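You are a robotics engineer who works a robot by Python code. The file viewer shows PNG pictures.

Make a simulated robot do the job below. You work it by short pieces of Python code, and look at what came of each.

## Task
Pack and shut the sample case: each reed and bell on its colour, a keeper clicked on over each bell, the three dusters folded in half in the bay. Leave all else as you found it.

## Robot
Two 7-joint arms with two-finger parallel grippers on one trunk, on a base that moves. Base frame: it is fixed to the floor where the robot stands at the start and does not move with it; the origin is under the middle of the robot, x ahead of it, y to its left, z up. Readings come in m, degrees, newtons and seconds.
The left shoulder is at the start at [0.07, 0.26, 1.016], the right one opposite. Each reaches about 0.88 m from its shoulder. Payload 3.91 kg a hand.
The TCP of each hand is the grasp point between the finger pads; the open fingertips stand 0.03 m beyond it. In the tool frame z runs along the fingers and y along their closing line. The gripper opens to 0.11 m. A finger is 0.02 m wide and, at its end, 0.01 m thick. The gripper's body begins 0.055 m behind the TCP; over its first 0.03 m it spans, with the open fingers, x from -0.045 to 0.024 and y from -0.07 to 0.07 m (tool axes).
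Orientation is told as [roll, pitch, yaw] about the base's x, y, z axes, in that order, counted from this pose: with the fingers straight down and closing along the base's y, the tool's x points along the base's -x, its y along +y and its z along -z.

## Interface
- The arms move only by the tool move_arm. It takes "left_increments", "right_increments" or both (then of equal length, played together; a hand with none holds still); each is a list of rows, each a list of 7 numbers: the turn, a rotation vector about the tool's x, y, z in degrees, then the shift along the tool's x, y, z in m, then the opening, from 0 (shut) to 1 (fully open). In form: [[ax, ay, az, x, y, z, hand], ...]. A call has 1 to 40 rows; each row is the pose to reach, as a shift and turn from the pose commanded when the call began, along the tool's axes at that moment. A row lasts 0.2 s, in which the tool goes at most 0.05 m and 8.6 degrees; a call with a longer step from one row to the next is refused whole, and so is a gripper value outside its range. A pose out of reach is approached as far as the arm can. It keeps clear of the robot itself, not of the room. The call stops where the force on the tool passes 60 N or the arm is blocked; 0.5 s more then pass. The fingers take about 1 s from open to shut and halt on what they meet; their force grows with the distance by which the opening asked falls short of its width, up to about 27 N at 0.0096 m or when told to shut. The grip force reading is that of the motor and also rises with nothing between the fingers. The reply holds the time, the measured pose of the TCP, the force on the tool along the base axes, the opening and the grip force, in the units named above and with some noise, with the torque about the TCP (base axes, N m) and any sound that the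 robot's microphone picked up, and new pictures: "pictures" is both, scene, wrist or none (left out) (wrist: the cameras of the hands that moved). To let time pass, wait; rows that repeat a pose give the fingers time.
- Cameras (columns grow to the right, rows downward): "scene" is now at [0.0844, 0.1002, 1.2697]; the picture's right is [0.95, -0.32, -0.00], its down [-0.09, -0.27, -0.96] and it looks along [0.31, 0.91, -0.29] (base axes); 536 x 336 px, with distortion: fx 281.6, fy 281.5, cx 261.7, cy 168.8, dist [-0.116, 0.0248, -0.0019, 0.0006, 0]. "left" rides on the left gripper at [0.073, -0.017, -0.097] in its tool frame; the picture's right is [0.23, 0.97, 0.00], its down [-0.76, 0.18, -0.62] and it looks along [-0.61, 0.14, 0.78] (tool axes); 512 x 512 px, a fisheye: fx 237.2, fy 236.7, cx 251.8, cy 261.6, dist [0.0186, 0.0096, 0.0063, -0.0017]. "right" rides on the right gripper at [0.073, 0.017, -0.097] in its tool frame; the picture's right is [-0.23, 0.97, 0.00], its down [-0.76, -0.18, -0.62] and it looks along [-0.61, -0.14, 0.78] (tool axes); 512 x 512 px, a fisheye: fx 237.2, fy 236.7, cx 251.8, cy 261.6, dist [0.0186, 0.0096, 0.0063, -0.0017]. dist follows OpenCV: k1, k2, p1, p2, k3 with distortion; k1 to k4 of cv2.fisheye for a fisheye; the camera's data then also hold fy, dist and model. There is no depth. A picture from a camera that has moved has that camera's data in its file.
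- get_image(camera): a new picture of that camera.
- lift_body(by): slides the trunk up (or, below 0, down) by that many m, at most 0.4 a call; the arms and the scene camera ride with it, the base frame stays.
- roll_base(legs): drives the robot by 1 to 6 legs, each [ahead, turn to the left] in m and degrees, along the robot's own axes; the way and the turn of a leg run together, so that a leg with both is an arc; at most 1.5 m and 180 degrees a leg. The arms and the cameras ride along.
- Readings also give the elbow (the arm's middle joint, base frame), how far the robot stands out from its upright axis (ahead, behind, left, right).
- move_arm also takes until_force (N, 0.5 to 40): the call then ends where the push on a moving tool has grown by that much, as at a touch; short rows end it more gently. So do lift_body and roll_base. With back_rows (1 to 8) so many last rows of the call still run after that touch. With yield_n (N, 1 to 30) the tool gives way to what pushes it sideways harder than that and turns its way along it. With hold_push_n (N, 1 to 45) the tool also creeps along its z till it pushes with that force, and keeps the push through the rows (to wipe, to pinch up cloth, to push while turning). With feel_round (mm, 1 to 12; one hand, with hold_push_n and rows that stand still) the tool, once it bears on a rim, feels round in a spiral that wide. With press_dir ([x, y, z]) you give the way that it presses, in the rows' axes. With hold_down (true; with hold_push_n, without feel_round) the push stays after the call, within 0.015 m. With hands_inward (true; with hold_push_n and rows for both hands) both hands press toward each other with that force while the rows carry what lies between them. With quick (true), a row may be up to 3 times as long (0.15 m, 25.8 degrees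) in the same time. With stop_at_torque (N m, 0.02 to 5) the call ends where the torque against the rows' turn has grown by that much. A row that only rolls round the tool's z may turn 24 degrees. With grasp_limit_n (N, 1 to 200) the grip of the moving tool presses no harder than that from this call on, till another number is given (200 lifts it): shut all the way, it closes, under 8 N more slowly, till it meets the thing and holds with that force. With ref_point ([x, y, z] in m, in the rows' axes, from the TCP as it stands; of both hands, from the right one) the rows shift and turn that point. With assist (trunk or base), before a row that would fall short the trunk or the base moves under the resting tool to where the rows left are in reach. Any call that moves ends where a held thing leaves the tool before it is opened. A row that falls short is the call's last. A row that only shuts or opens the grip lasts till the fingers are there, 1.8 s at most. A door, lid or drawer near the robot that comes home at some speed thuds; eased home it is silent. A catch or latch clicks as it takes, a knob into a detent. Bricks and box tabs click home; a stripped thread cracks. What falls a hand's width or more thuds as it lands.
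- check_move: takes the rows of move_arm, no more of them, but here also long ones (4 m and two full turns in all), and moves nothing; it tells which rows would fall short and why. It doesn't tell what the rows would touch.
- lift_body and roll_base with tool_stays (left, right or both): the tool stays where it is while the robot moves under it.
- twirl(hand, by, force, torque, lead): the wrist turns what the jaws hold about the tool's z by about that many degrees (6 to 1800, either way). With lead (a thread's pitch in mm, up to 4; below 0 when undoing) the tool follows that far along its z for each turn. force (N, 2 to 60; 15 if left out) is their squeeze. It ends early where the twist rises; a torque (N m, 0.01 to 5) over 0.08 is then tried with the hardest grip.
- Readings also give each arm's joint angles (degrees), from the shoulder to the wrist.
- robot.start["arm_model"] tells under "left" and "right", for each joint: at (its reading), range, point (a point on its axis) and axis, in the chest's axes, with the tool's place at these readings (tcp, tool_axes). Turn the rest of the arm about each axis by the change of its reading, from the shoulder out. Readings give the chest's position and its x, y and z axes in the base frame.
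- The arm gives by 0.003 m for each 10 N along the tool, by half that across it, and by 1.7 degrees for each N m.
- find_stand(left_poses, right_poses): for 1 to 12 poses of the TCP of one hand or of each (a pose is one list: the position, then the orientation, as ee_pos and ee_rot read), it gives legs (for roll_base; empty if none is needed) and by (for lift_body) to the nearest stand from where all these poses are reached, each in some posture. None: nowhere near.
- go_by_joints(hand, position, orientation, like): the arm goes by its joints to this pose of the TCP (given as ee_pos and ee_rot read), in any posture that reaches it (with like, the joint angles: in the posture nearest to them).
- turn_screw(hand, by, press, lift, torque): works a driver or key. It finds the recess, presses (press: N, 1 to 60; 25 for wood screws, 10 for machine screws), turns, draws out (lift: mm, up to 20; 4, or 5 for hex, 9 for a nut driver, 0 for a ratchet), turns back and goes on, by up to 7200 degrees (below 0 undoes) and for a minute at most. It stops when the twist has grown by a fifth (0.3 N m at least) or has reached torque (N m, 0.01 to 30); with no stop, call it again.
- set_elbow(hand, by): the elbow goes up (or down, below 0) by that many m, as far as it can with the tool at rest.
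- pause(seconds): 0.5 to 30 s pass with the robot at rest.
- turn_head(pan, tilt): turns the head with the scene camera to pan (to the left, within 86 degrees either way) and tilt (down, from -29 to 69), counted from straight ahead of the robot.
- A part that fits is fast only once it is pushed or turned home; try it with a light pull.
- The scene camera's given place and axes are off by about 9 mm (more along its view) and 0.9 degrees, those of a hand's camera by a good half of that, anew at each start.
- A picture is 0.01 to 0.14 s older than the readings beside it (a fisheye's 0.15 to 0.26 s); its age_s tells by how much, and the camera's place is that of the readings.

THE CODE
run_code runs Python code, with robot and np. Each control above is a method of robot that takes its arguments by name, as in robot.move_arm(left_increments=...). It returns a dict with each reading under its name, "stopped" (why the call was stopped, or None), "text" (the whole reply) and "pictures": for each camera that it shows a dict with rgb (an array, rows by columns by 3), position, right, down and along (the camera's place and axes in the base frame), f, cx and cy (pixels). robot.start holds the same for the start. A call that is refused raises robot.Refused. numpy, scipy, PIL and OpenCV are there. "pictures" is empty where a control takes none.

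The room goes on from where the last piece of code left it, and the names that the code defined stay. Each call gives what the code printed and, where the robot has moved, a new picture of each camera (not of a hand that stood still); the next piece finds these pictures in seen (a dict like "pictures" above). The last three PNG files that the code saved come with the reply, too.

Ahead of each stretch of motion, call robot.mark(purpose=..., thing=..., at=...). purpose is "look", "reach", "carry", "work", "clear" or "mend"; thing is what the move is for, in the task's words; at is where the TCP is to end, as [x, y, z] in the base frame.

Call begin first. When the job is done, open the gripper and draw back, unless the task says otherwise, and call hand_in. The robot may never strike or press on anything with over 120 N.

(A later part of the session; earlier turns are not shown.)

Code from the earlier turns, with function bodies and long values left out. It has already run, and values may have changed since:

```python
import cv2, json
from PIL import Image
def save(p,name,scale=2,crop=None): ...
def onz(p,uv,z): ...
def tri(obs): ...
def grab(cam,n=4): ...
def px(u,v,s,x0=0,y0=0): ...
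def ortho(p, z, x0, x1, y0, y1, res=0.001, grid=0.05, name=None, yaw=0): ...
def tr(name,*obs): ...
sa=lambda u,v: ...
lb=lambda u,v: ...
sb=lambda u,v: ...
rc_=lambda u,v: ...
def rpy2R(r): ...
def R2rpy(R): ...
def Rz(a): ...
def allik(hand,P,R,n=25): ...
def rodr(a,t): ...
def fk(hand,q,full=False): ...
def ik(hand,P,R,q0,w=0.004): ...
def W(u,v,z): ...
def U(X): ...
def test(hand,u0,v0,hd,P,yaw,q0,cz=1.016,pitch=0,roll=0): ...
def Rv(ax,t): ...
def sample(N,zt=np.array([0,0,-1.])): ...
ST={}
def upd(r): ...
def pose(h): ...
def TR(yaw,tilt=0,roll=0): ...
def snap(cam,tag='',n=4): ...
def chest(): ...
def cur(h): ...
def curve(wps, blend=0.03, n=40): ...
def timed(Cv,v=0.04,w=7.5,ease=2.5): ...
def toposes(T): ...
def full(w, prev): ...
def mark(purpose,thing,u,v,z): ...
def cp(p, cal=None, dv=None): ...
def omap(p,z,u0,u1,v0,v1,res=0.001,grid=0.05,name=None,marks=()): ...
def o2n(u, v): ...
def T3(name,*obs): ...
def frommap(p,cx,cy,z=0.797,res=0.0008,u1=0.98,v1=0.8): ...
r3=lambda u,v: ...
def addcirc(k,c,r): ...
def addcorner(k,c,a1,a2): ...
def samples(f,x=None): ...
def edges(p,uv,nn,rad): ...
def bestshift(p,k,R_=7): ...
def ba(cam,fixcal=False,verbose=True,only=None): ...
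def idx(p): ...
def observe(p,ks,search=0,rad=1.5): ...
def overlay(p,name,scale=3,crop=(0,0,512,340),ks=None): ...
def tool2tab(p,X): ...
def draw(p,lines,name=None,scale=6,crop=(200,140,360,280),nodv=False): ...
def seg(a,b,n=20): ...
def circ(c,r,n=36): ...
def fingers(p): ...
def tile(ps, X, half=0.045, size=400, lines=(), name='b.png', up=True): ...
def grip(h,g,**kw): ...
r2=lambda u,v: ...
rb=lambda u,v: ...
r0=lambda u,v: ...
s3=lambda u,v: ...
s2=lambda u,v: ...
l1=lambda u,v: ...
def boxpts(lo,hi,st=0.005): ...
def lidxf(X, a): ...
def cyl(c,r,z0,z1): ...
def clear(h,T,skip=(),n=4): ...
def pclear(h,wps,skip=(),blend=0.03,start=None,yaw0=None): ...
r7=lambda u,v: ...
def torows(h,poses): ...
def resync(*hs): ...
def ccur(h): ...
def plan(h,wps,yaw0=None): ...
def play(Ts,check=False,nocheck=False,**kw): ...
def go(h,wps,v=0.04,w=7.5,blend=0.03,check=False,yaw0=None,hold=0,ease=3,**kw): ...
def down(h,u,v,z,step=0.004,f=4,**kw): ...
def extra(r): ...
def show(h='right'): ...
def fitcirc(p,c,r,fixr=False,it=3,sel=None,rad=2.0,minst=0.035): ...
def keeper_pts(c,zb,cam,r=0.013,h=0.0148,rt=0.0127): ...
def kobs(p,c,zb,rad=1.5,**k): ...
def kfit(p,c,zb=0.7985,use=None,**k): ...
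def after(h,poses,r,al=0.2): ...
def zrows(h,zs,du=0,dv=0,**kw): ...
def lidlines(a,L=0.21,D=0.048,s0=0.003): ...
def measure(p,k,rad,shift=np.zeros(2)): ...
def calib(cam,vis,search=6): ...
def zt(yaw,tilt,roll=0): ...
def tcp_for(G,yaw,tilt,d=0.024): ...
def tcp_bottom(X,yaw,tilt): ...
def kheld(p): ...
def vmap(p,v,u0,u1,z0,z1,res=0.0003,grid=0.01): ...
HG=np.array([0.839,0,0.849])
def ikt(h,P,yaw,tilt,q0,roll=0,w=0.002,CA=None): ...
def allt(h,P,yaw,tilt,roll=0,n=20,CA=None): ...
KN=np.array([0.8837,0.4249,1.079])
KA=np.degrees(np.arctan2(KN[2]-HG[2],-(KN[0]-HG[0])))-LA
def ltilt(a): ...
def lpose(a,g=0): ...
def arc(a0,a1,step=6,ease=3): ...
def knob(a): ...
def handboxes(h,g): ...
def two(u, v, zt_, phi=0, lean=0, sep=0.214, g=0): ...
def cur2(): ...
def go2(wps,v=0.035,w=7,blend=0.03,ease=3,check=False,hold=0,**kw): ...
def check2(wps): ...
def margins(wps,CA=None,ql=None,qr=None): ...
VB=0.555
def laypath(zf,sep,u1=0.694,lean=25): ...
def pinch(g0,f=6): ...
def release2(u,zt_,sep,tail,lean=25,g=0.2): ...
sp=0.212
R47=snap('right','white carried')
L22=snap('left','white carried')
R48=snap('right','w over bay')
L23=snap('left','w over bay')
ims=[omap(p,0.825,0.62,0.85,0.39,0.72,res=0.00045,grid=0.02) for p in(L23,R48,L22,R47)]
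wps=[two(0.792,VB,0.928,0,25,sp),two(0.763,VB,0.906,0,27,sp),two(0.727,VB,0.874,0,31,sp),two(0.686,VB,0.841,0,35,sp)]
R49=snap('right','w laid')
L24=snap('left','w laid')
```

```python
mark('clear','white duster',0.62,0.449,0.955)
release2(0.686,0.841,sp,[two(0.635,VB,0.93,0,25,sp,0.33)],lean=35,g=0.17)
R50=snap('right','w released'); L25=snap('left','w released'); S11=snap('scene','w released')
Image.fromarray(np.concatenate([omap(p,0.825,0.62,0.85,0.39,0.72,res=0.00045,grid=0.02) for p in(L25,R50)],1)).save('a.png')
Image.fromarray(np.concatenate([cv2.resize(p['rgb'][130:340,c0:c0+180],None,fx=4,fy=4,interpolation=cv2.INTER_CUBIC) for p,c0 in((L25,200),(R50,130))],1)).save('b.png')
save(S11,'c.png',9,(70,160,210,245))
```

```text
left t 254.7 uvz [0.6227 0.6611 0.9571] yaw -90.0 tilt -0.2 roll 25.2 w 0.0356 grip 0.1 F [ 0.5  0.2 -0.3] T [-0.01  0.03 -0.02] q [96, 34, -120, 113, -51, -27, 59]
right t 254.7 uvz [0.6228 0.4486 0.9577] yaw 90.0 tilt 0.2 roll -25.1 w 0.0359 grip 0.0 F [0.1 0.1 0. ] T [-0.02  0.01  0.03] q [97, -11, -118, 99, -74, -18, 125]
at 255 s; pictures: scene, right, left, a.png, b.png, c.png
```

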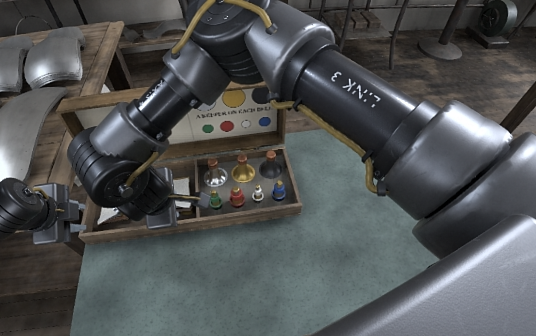

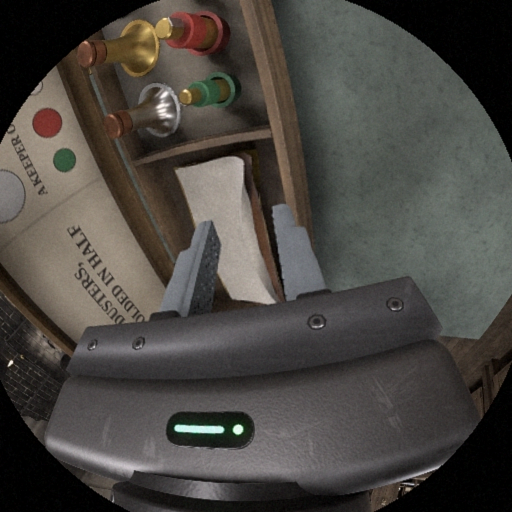

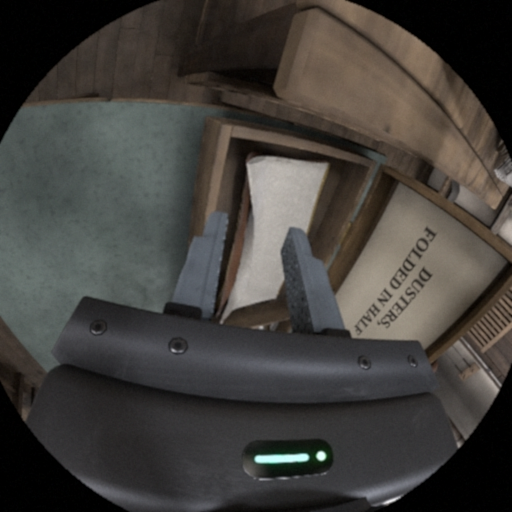

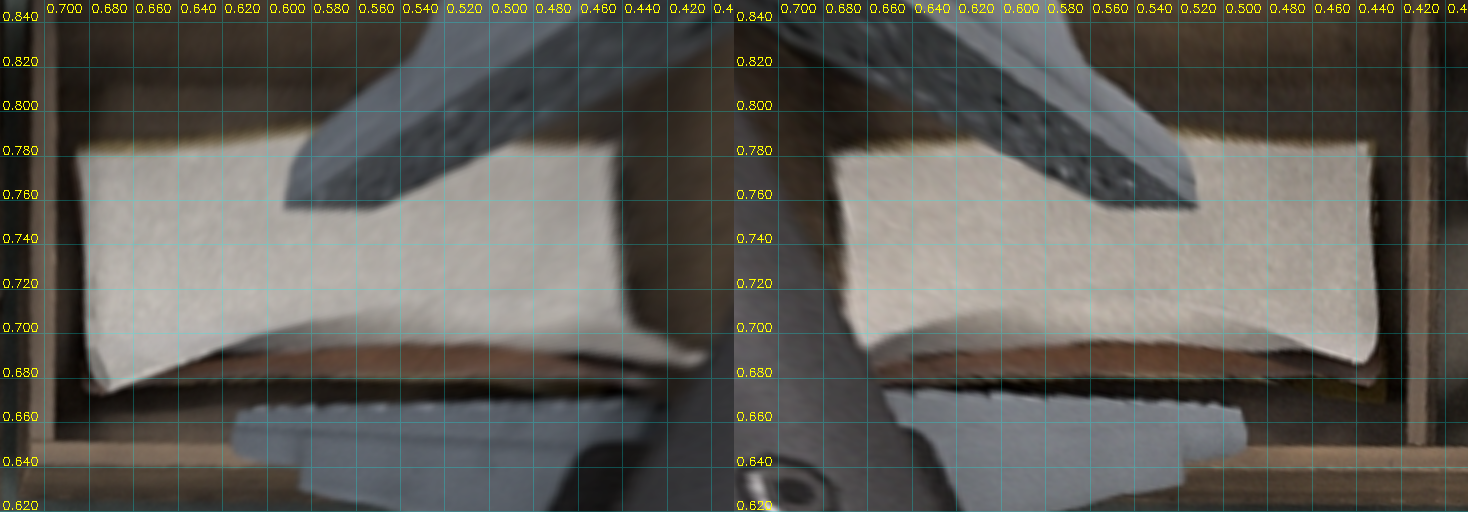

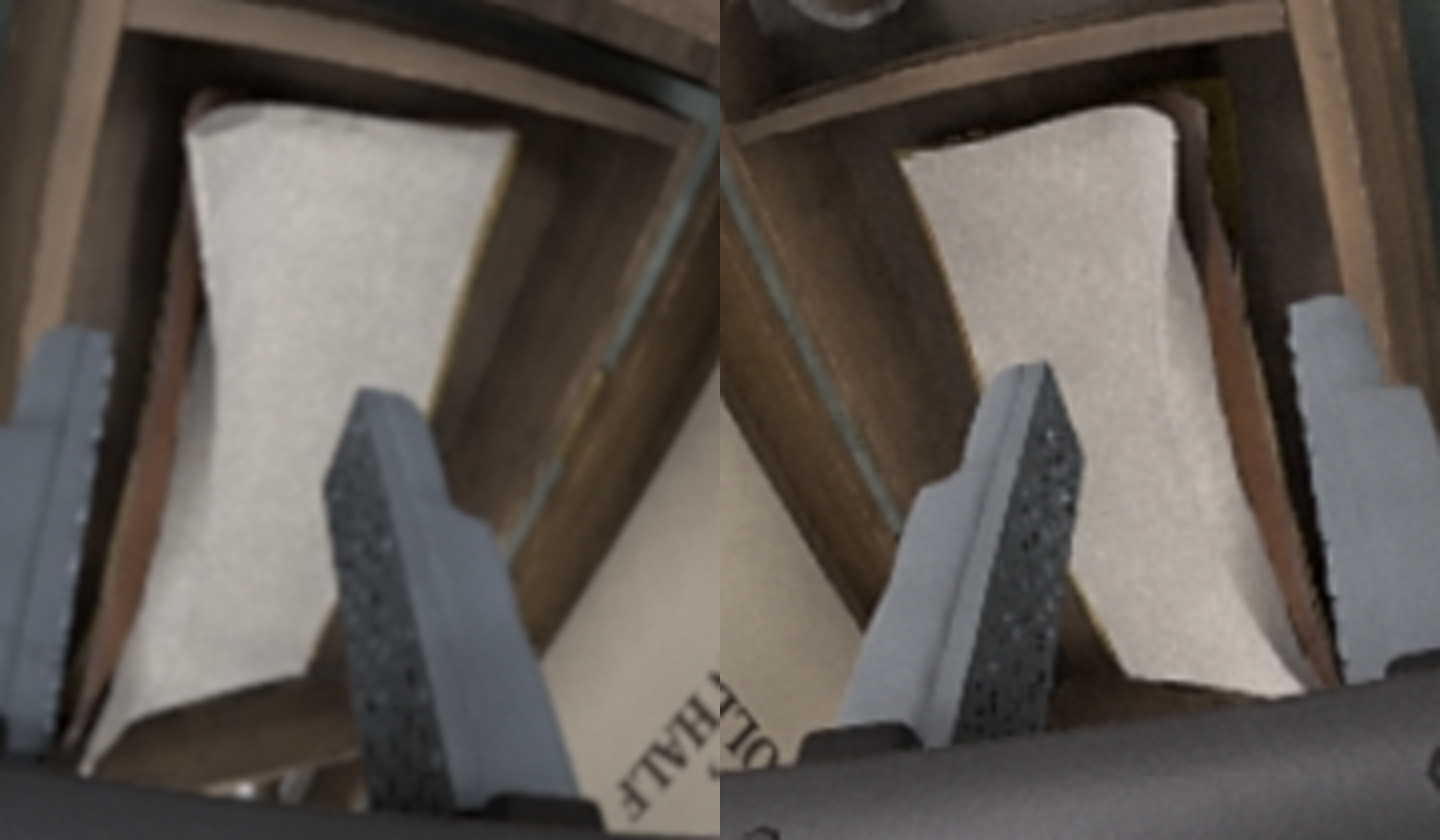

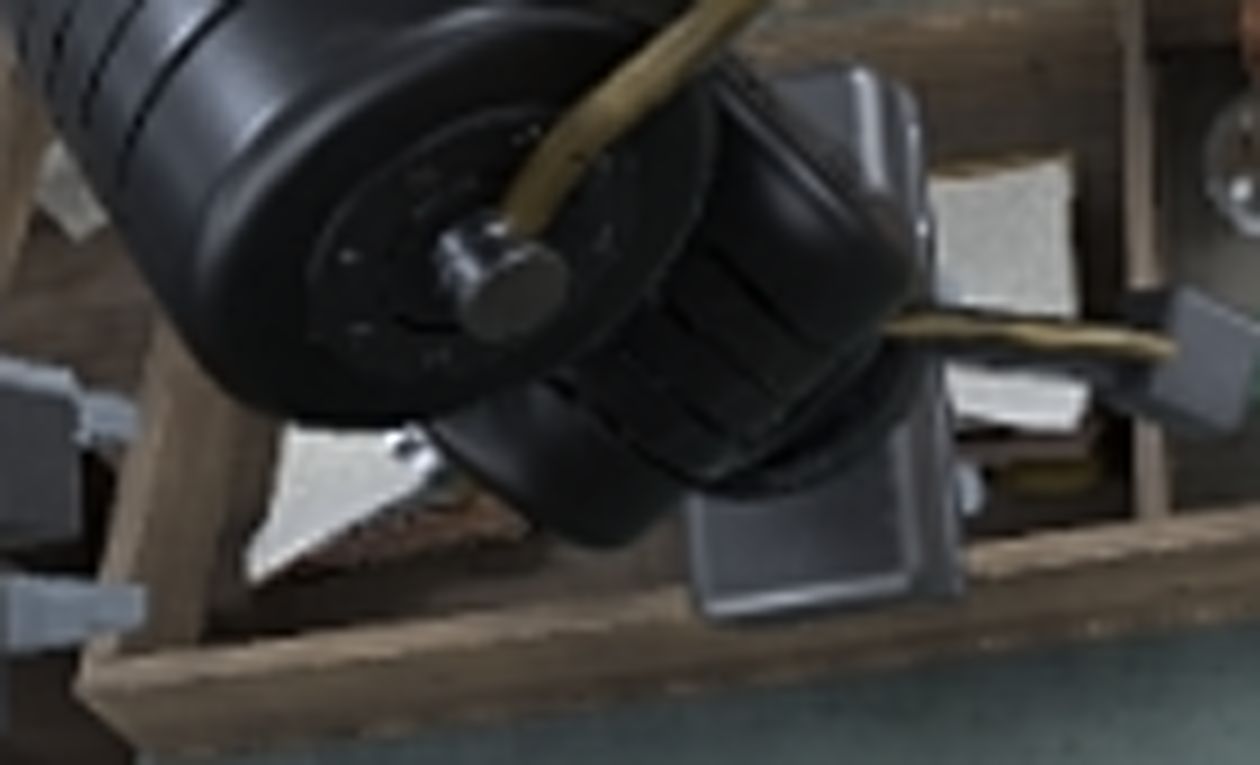

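```python
x=lpose(96); z_=zt(180,-48); pre=x[:3]-0.09*z_
w1=np.r_[0.66,0.58,1.09,228,-20,12,0.42, 0.55,0.24,0.99,90,0,-10,0.7]
w2=np.r_[pre,180,-48,0,0.45, 0.52,0.03,0.99,80,0,0,1.0]
T=timed(curve([cur2(),w1,w2],0.08),0.01,3); print(clear('left',T[:,:7]),clear('right',T[:,7:]))
mark('reach','lid knob',*x[:3])
go2([w1,w2],v=0.04,w=7.5,blend=0.08)
L26=snap('left','before knob 2',n=6); S12=snap('scene','packed',n=6)
save(S12,'a.png',5,(50,70,320,260))
Image.fromarray(np.concatenate([omap(p,0.835,0.62,0.85,0.39,0.72,res=0.00045,grid=0.02) for p in(L26,S12)],1)).save('b.png')
print(cp(L26)['position'],cp(S12)['position'])
tile([L26,S12],KN,half=0.04,size=480,name='c.png',lines=[[KN],circ(KN,0.011)]);
```

```text
[(0.0712, 'walls', 'f2', [0.623, 0.66, 0.958]), (0.08, 'lid', 'f1', [0.802, 0.425, 1.153]), (0.2261, 'ds', 'f1', [0.752, 0.479, 1.131]), (0.2377, 'green', 'f1', [0.72, 0.514, 1.117])] [(0.0707, 'walls', 'f1', [0.622, 0.447, 0.958]), (0.0717, 'green', 'f2', [0.604, 0.396, 0.966]), (0.0827, 'red', 'f2', [0.585, 0.34, 0.974]), (0.0983, 'white', 'f2', [0.567, 0.285, 0.982])]
CHECK 18 right hand would fall short: row 11, 12, 13, 14, 15, 16, 17, 18 (row 11: joint 3, 4 at its end (1 is at the shoulder); short by 0.015 m and 1.0 degrees; the last pose is in reach with the trunk moved by 0.05 m; with assist the robot looks for a place from which the rows are in reach)
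Traceback (most recent call last):
  File "code89", line 7, in <module>
    go2([w1,w2],v=0.04,w=7.5,blend=0.08)
    ~~~^^^^^^^^^^^^^^^^^^^^^^^^^^^^^^^^^
  File "code68", line 14, in go2
    return play({'left':T[:,:7],'right':T[:,7:]},check,**kw)
  File "code35", line 39, in play
    raise RuntimeError('not in reach')
RuntimeError: not in reach
at 255 s; pictures: scene
```

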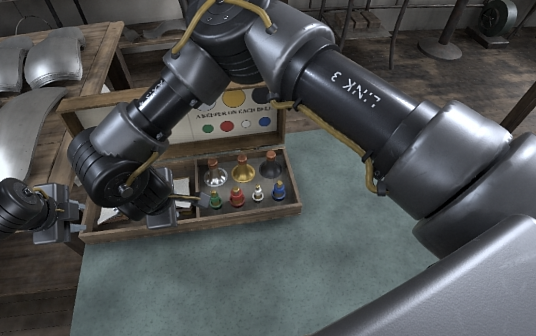

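```python
w1=np.r_[0.66,0.58,1.09,228,-20,12,0.42, 0.62,0.22,0.99,90,0,-10,0.7]
w2=np.r_[pre,180,-48,0,0.45, 0.66,0.0,0.985,80,0,0,1.0]
T=timed(curve([cur2(),w1,w2],0.08),0.01,3); print(clear('left',T[:,:7],n=1),clear('right',T[:,7:],n=1))
go2([w1,w2],v=0.04,w=7.5,blend=0.08)
L26=snap('left','before knob 2',n=6); S12=snap('scene','packed',n=6)
save(S12,'a.png',5,(50,70,320,260))
Image.fromarray(np.concatenate([omap(p,0.835,0.62,0.85,0.39,0.72,res=0.00045,grid=0.02) for p in(L26,S12)],1)).save('b.png')
print(cp(L26)['position'],cp(S12)['position'])
tile([L26,S12],KN,half=0.04,size=480,name='c.png',lines=[[KN],circ(KN,0.011)]);
```

```text
[(0.0711, 'walls', 'f2', [0.623, 0.66, 0.958])] [(0.0636, 'green', 'f2', [0.622, 0.382, 0.967])]
left t 259.6 uvz [0.8012 0.4246 1.1526] yaw 179.7 tilt -47.9 roll -0.2 w 0.0497 grip 0.0 F [0.4 0.  0.3] T [-0.01  0.07 -0.01] q [116, -7, -120, 85, -50, -19, -11]
right t 259.6 uvz [ 0.6594 -0.0004  0.9849] yaw 79.9 tilt -0.0 roll 0.2 w 0.11 grip 0.1 F [-0.1 -0.4 -0.1] T [ 0.06 -0.03 -0.01] q [108, 64, -125, 117, -70, -1, 75]
[0.7798 0.442  1.2673] [0.2847 0.3063 1.4731]
at 260 s; pictures: scene, right, left, a.png, b.png, c.png
```

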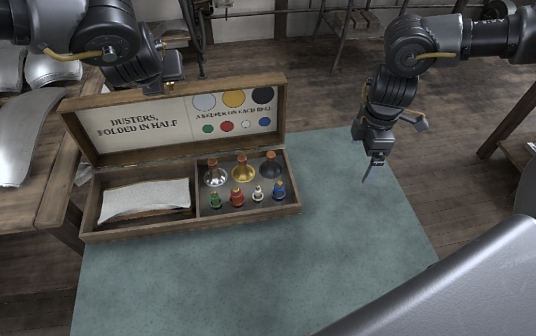

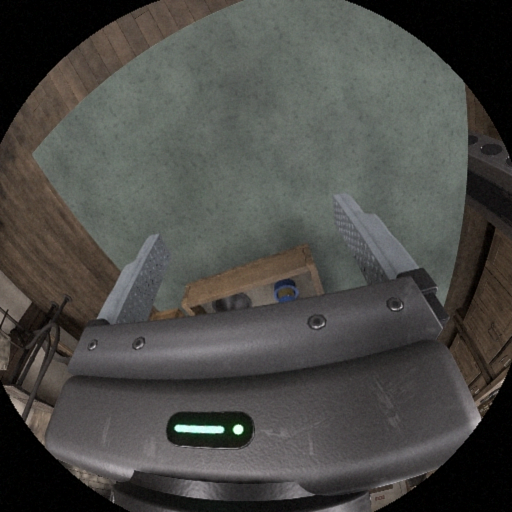

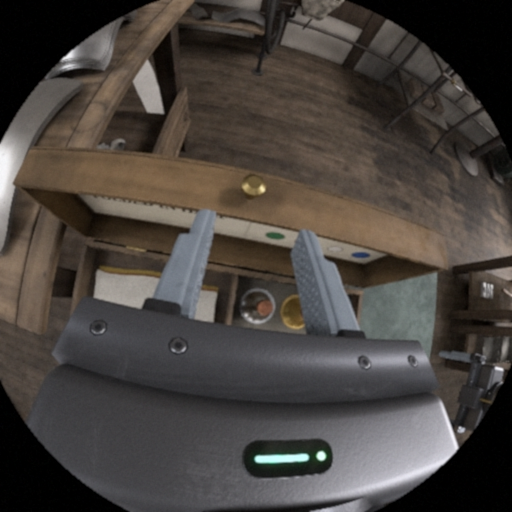

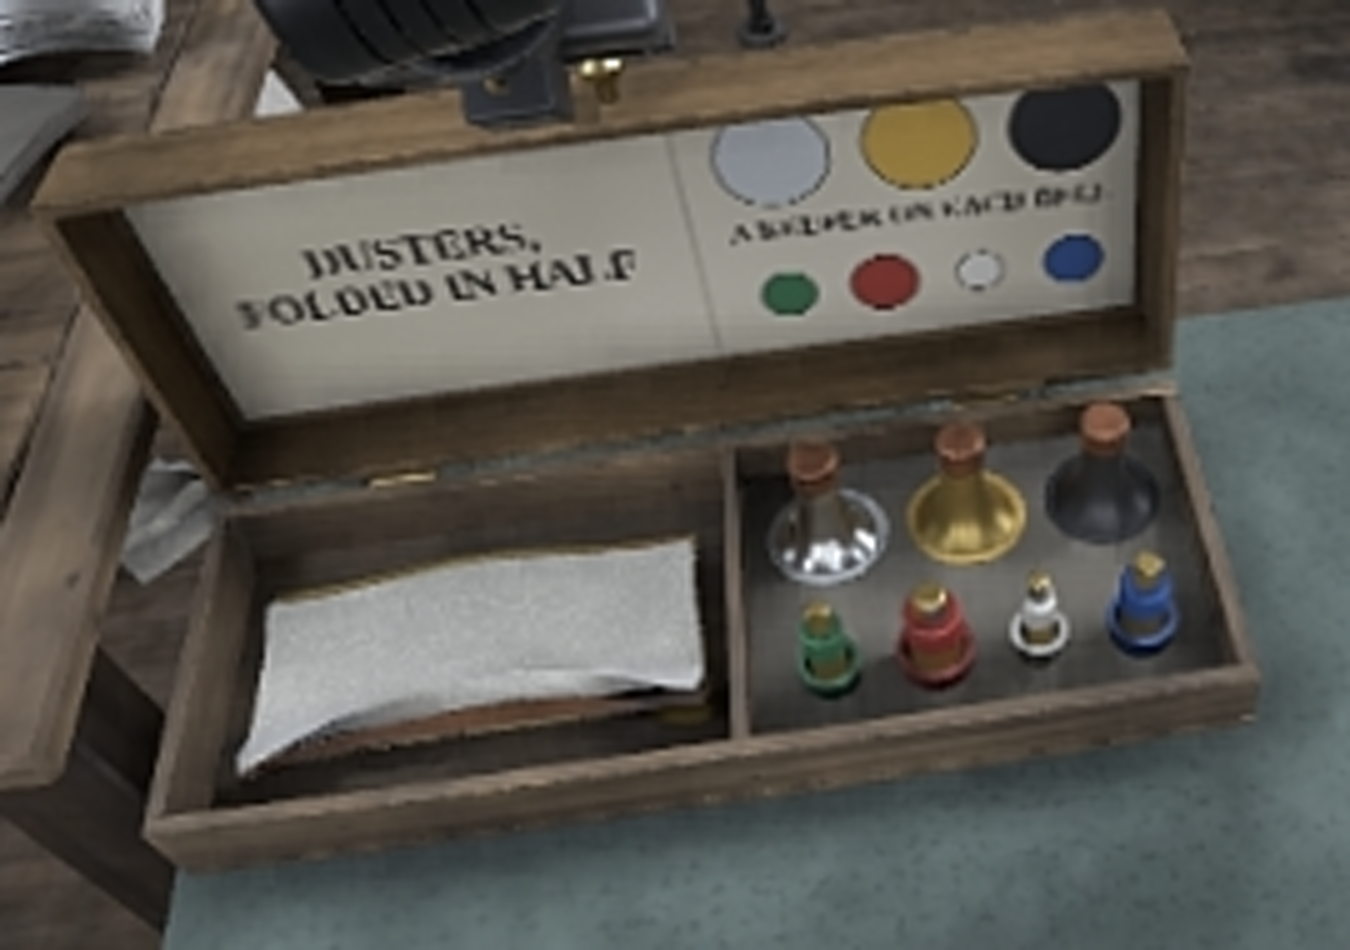

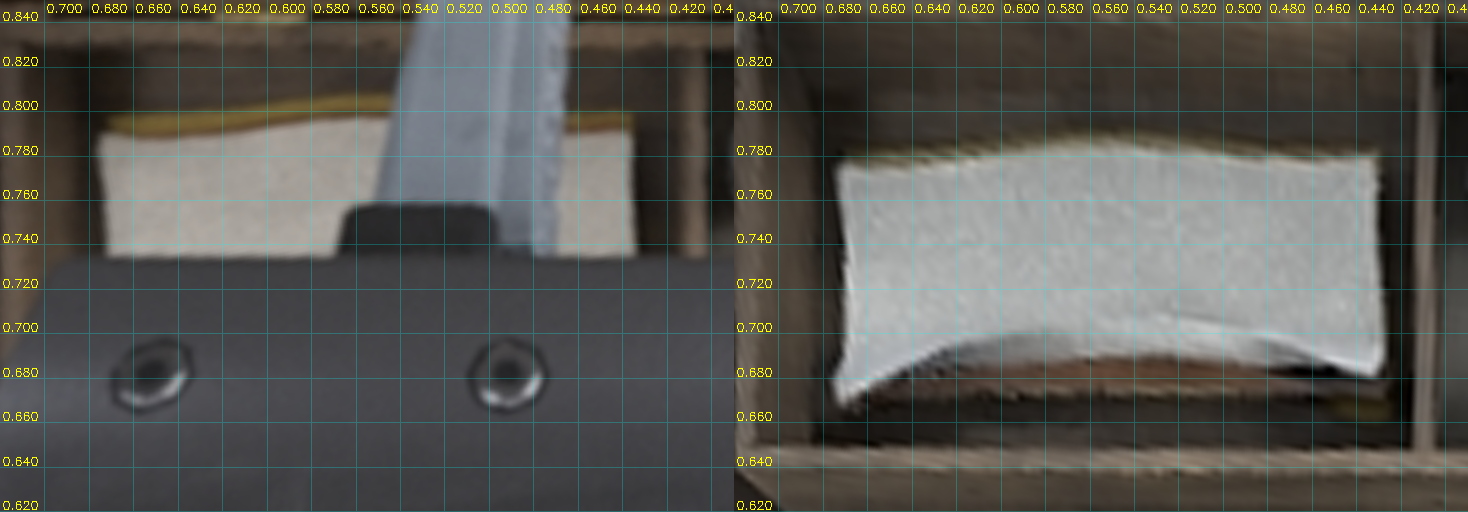

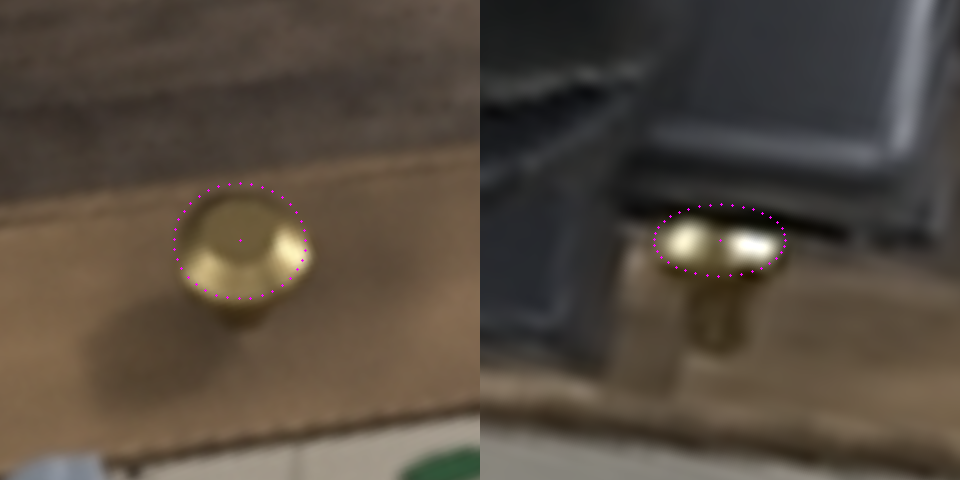

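```python
x=lpose(96)
go('left',[(*x[:3],180,-48,0,0.42)],v=0.03)
grip('left',0,grasp_limit_n=12)
assert 0.018<ST['left_width']<0.025
mark('work','lid',*lpose(0)[:3])
r=play({'left':arc(96,4,step=5.5,ease=3.5)})
assert r['stopped'] is None
L27=snap('left','lid 4')
T=np.array([lpose(a) for a in np.arange(3.4,-2.5,-0.6)])
r=play({'left':T},until_force=6)
c=cur('left'); kz_=c[:3]+0.02*zt(180,-36); print('knob',kz_,'angle',np.degrees(np.arctan2(kz_[2]-HG[2],HG[0]-kz_[0]))-KA)
L28=snap('left','lid shut'); save(L28,'a.png',2.5,(0,0,512,340))
```

```text
left t 261.5 uvz [0.8686 0.4254 1.0923] yaw 179.7 tilt -47.9 roll -0.3 w 0.0466 grip 0.2 F [0.8 0.1 0.5] T [-0.01  0.1  -0.01] q [104, -11, -122, 64, -43, -17, -26]
left t 263.4 uvz [0.869  0.4254 1.0922] yaw 180.0 tilt -47.8 roll 0.0 w 0.022 grip 10.8 F [1.8 0.2 1.6] T [ 0.05 -0.01 -0.01] q [103, -10, -122, 64, -43, -17, -26]
left t 267.8 uvz [0.5967 0.4273 0.9005] yaw 179.9 tilt -36.9 roll 0.2 w 0.022 grip 11.2 F [ 5.6 -0.7 -1.4] T [ 0.01 -0.04 -0.02] q [88, -8, -126, 109, -65, -49, 15]
  >> stopped in row 6 (left hand): the force on the tool changed by as much as was asked; the commanded pose now lies on the row's line, as far along as the tool got
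left t 269.5 uvz [0.5954 0.4273 0.8923] yaw 179.7 tilt -36.5 roll -0.1 w 0.022 grip 10.5 F [3.  0.4 1.3] T [-0.05 -0.02 -0.01] q [85, -7, -123, 108, -67, -51, 12]
knob [0.6072 0.4273 0.8761] angle 1.6734608174447496
at 269 s; pictures: scene, left, a.png
```

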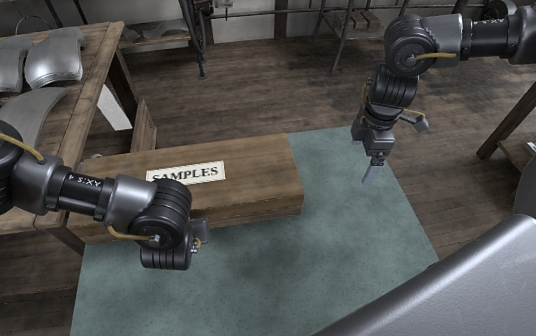

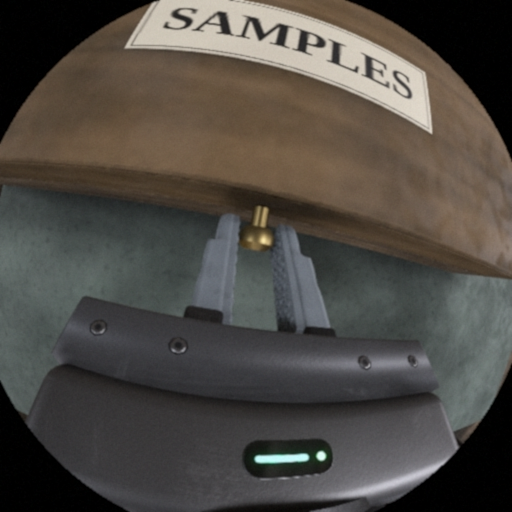

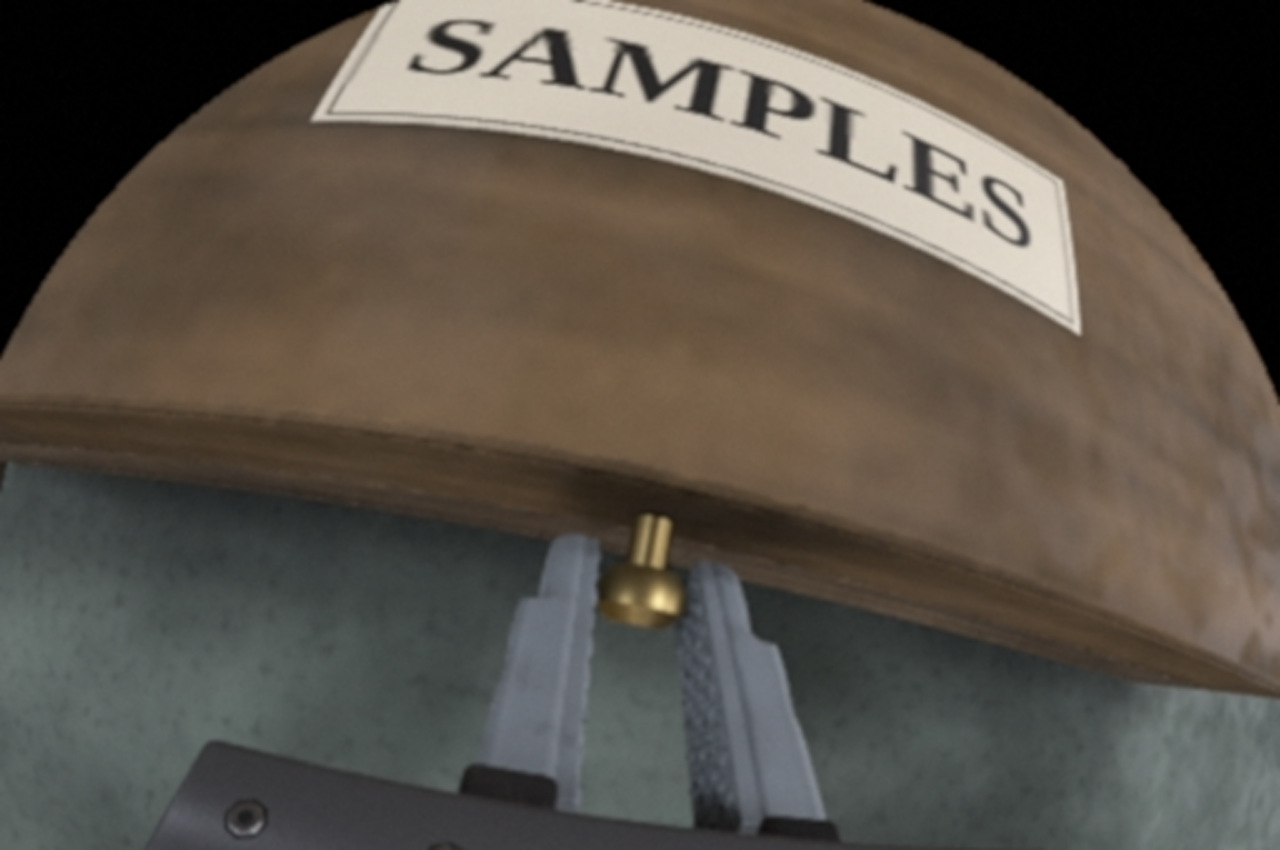

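```python
S13=snap('scene','shut',n=6); R51=snap('right','shut',n=6)
save(S13,'a.png',6,(70,120,320,255)); save(R51,'b.png',7,(150,230,350,330))
Image.fromarray(np.concatenate([vmap(p,0.141,0.61,0.86,0.79,0.92,res=0.0003) for p in(R51,)],1)).save('c.png')
```

```text
at 269 s; pictures: a.png, b.png, c.png
```

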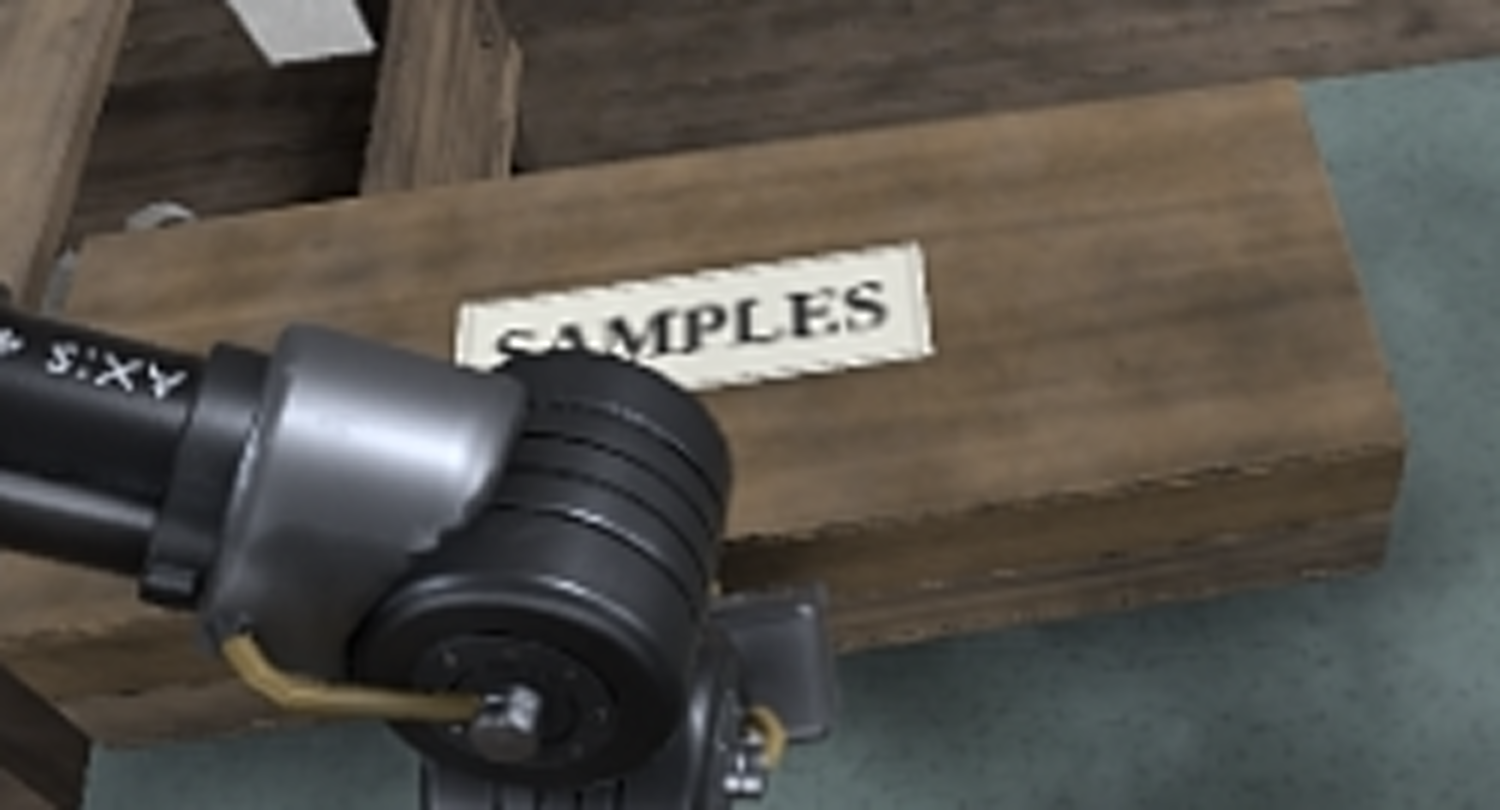

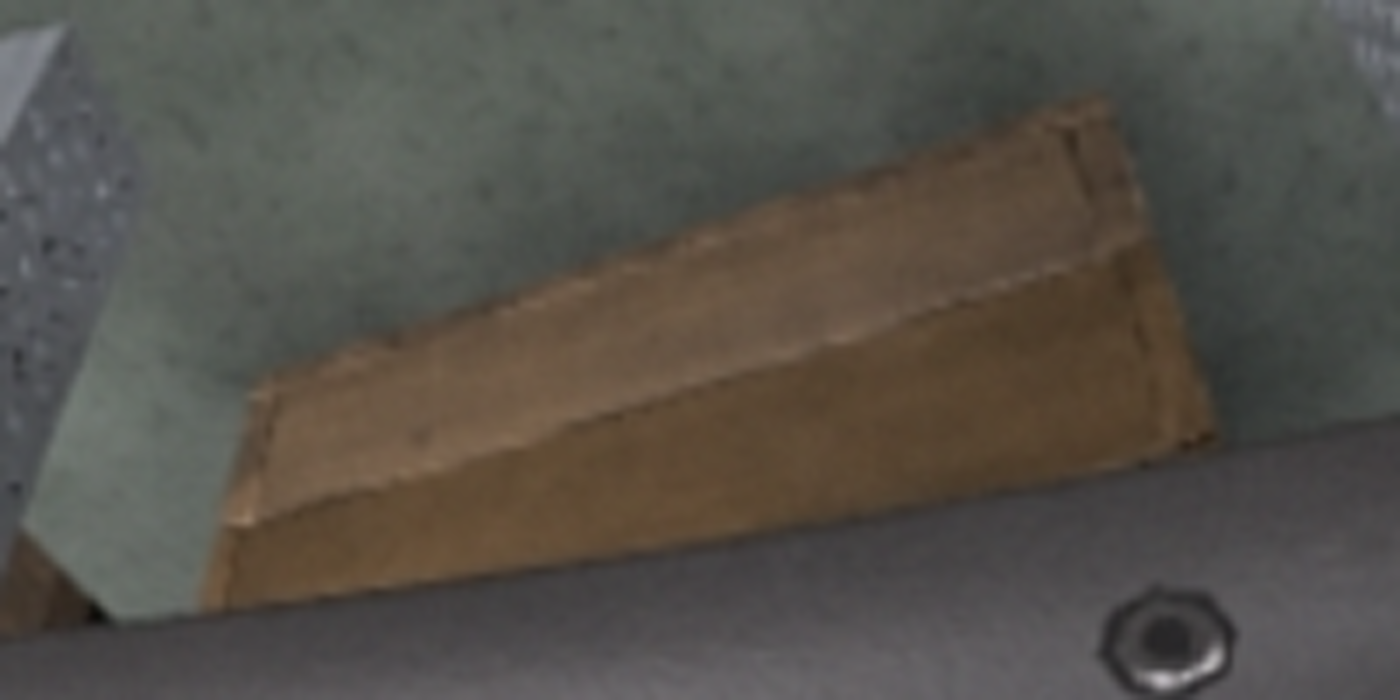

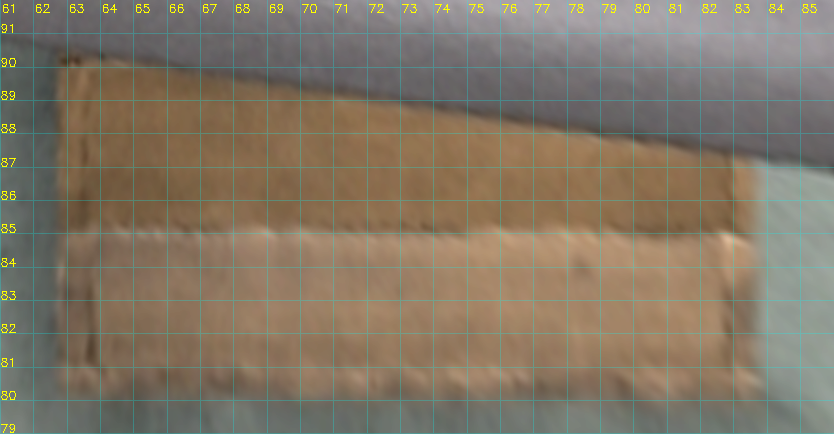

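```python
c=ccur('left'); z_=zt(180,-36)
mark('clear','lid knob',0.53,0.52,1.04)
grip('left',0.45,grasp_limit_n=200)
wp=[(*(c[:3]-0.05*z_),180,-36,0,0.6),(0.53,0.52,1.04,185,-15,0,1.0)]
go('left',wp,blend=0.03,v=0.035,yaw0=180)
S14=snap('scene','end',n=6); R52=snap('right','end',n=6)
save(S14,'a.png',2.6); Image.fromarray(vmap(R52,0.141,0.61,0.86,0.79,0.92,res=0.0003)).save('b.png')
```

```text
left t 270.4 uvz [0.5936 0.4274 0.8921] yaw 179.7 tilt -36.5 roll -0.1 w 0.0499 grip 0.1 F [ 0.4 -0.1  0. ] T [0.01 0.05 0.01] q [85, -7, -123, 108, -68, -51, 12]
left t 272.8 uvz [0.5297 0.5202 1.0404] yaw -174.9 tilt -14.9 roll 0.0 w 0.1082 grip 0.0 F [ 0.3 -0.2 -0.2] T [0.02 0.02 0.01] q [110, 10, -114, 131, -66, -12, 19]
at 273 s; pictures: scene, left, a.png, b.png
```

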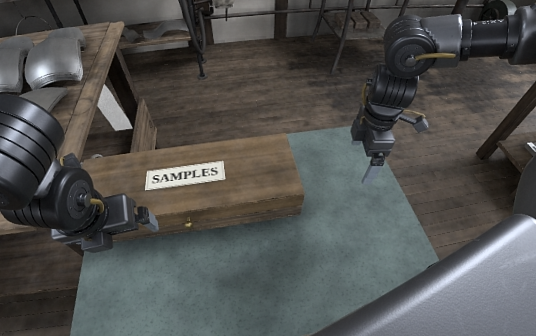

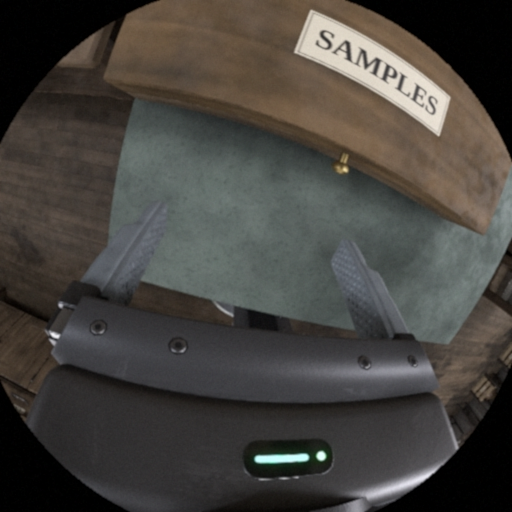

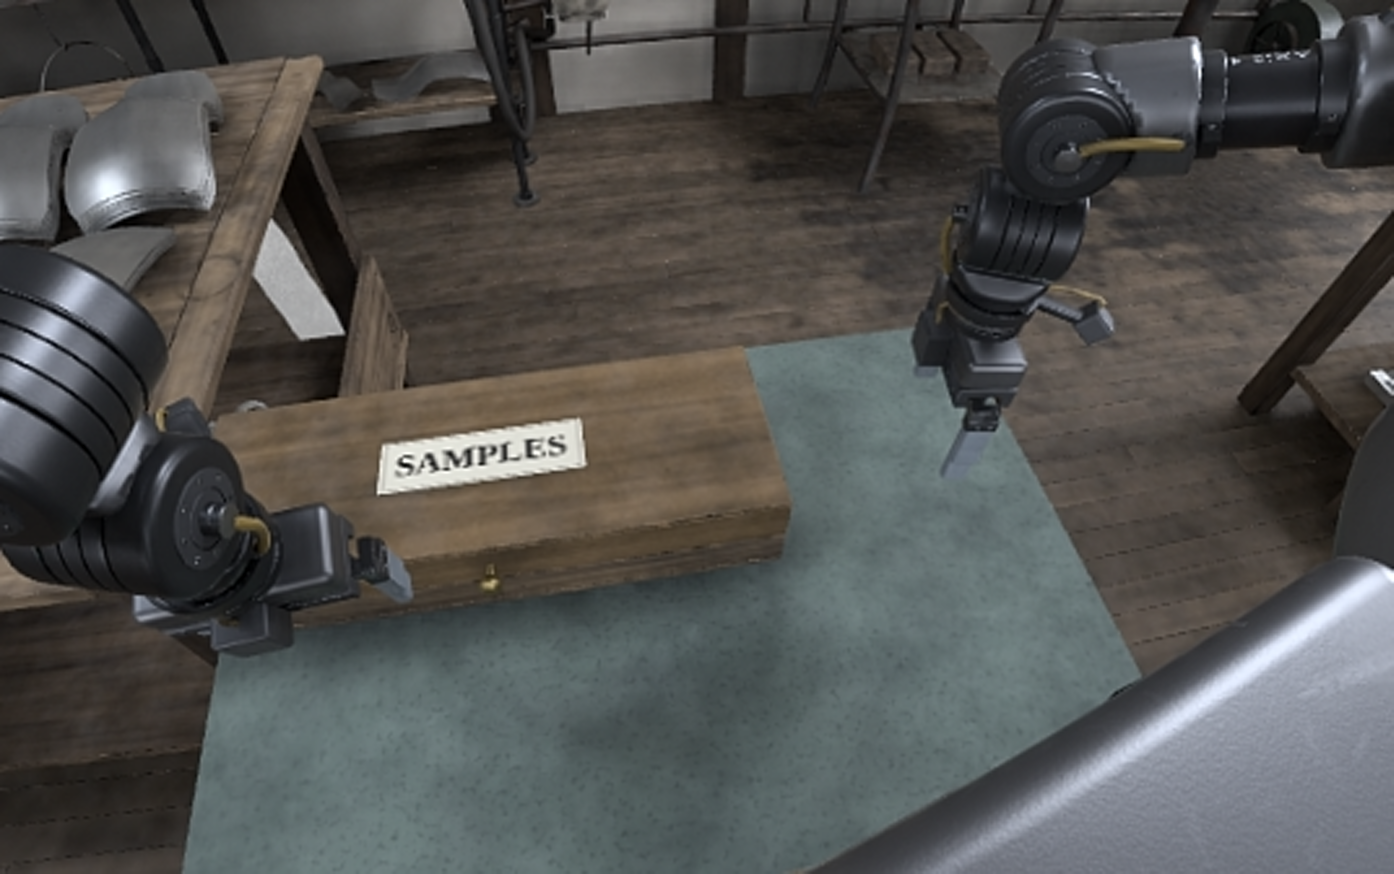

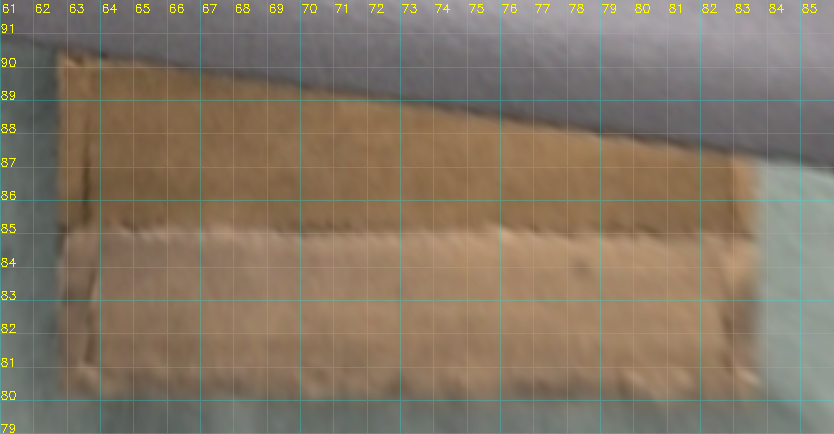

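Request:
hand_in()

```text
Handed in.
```

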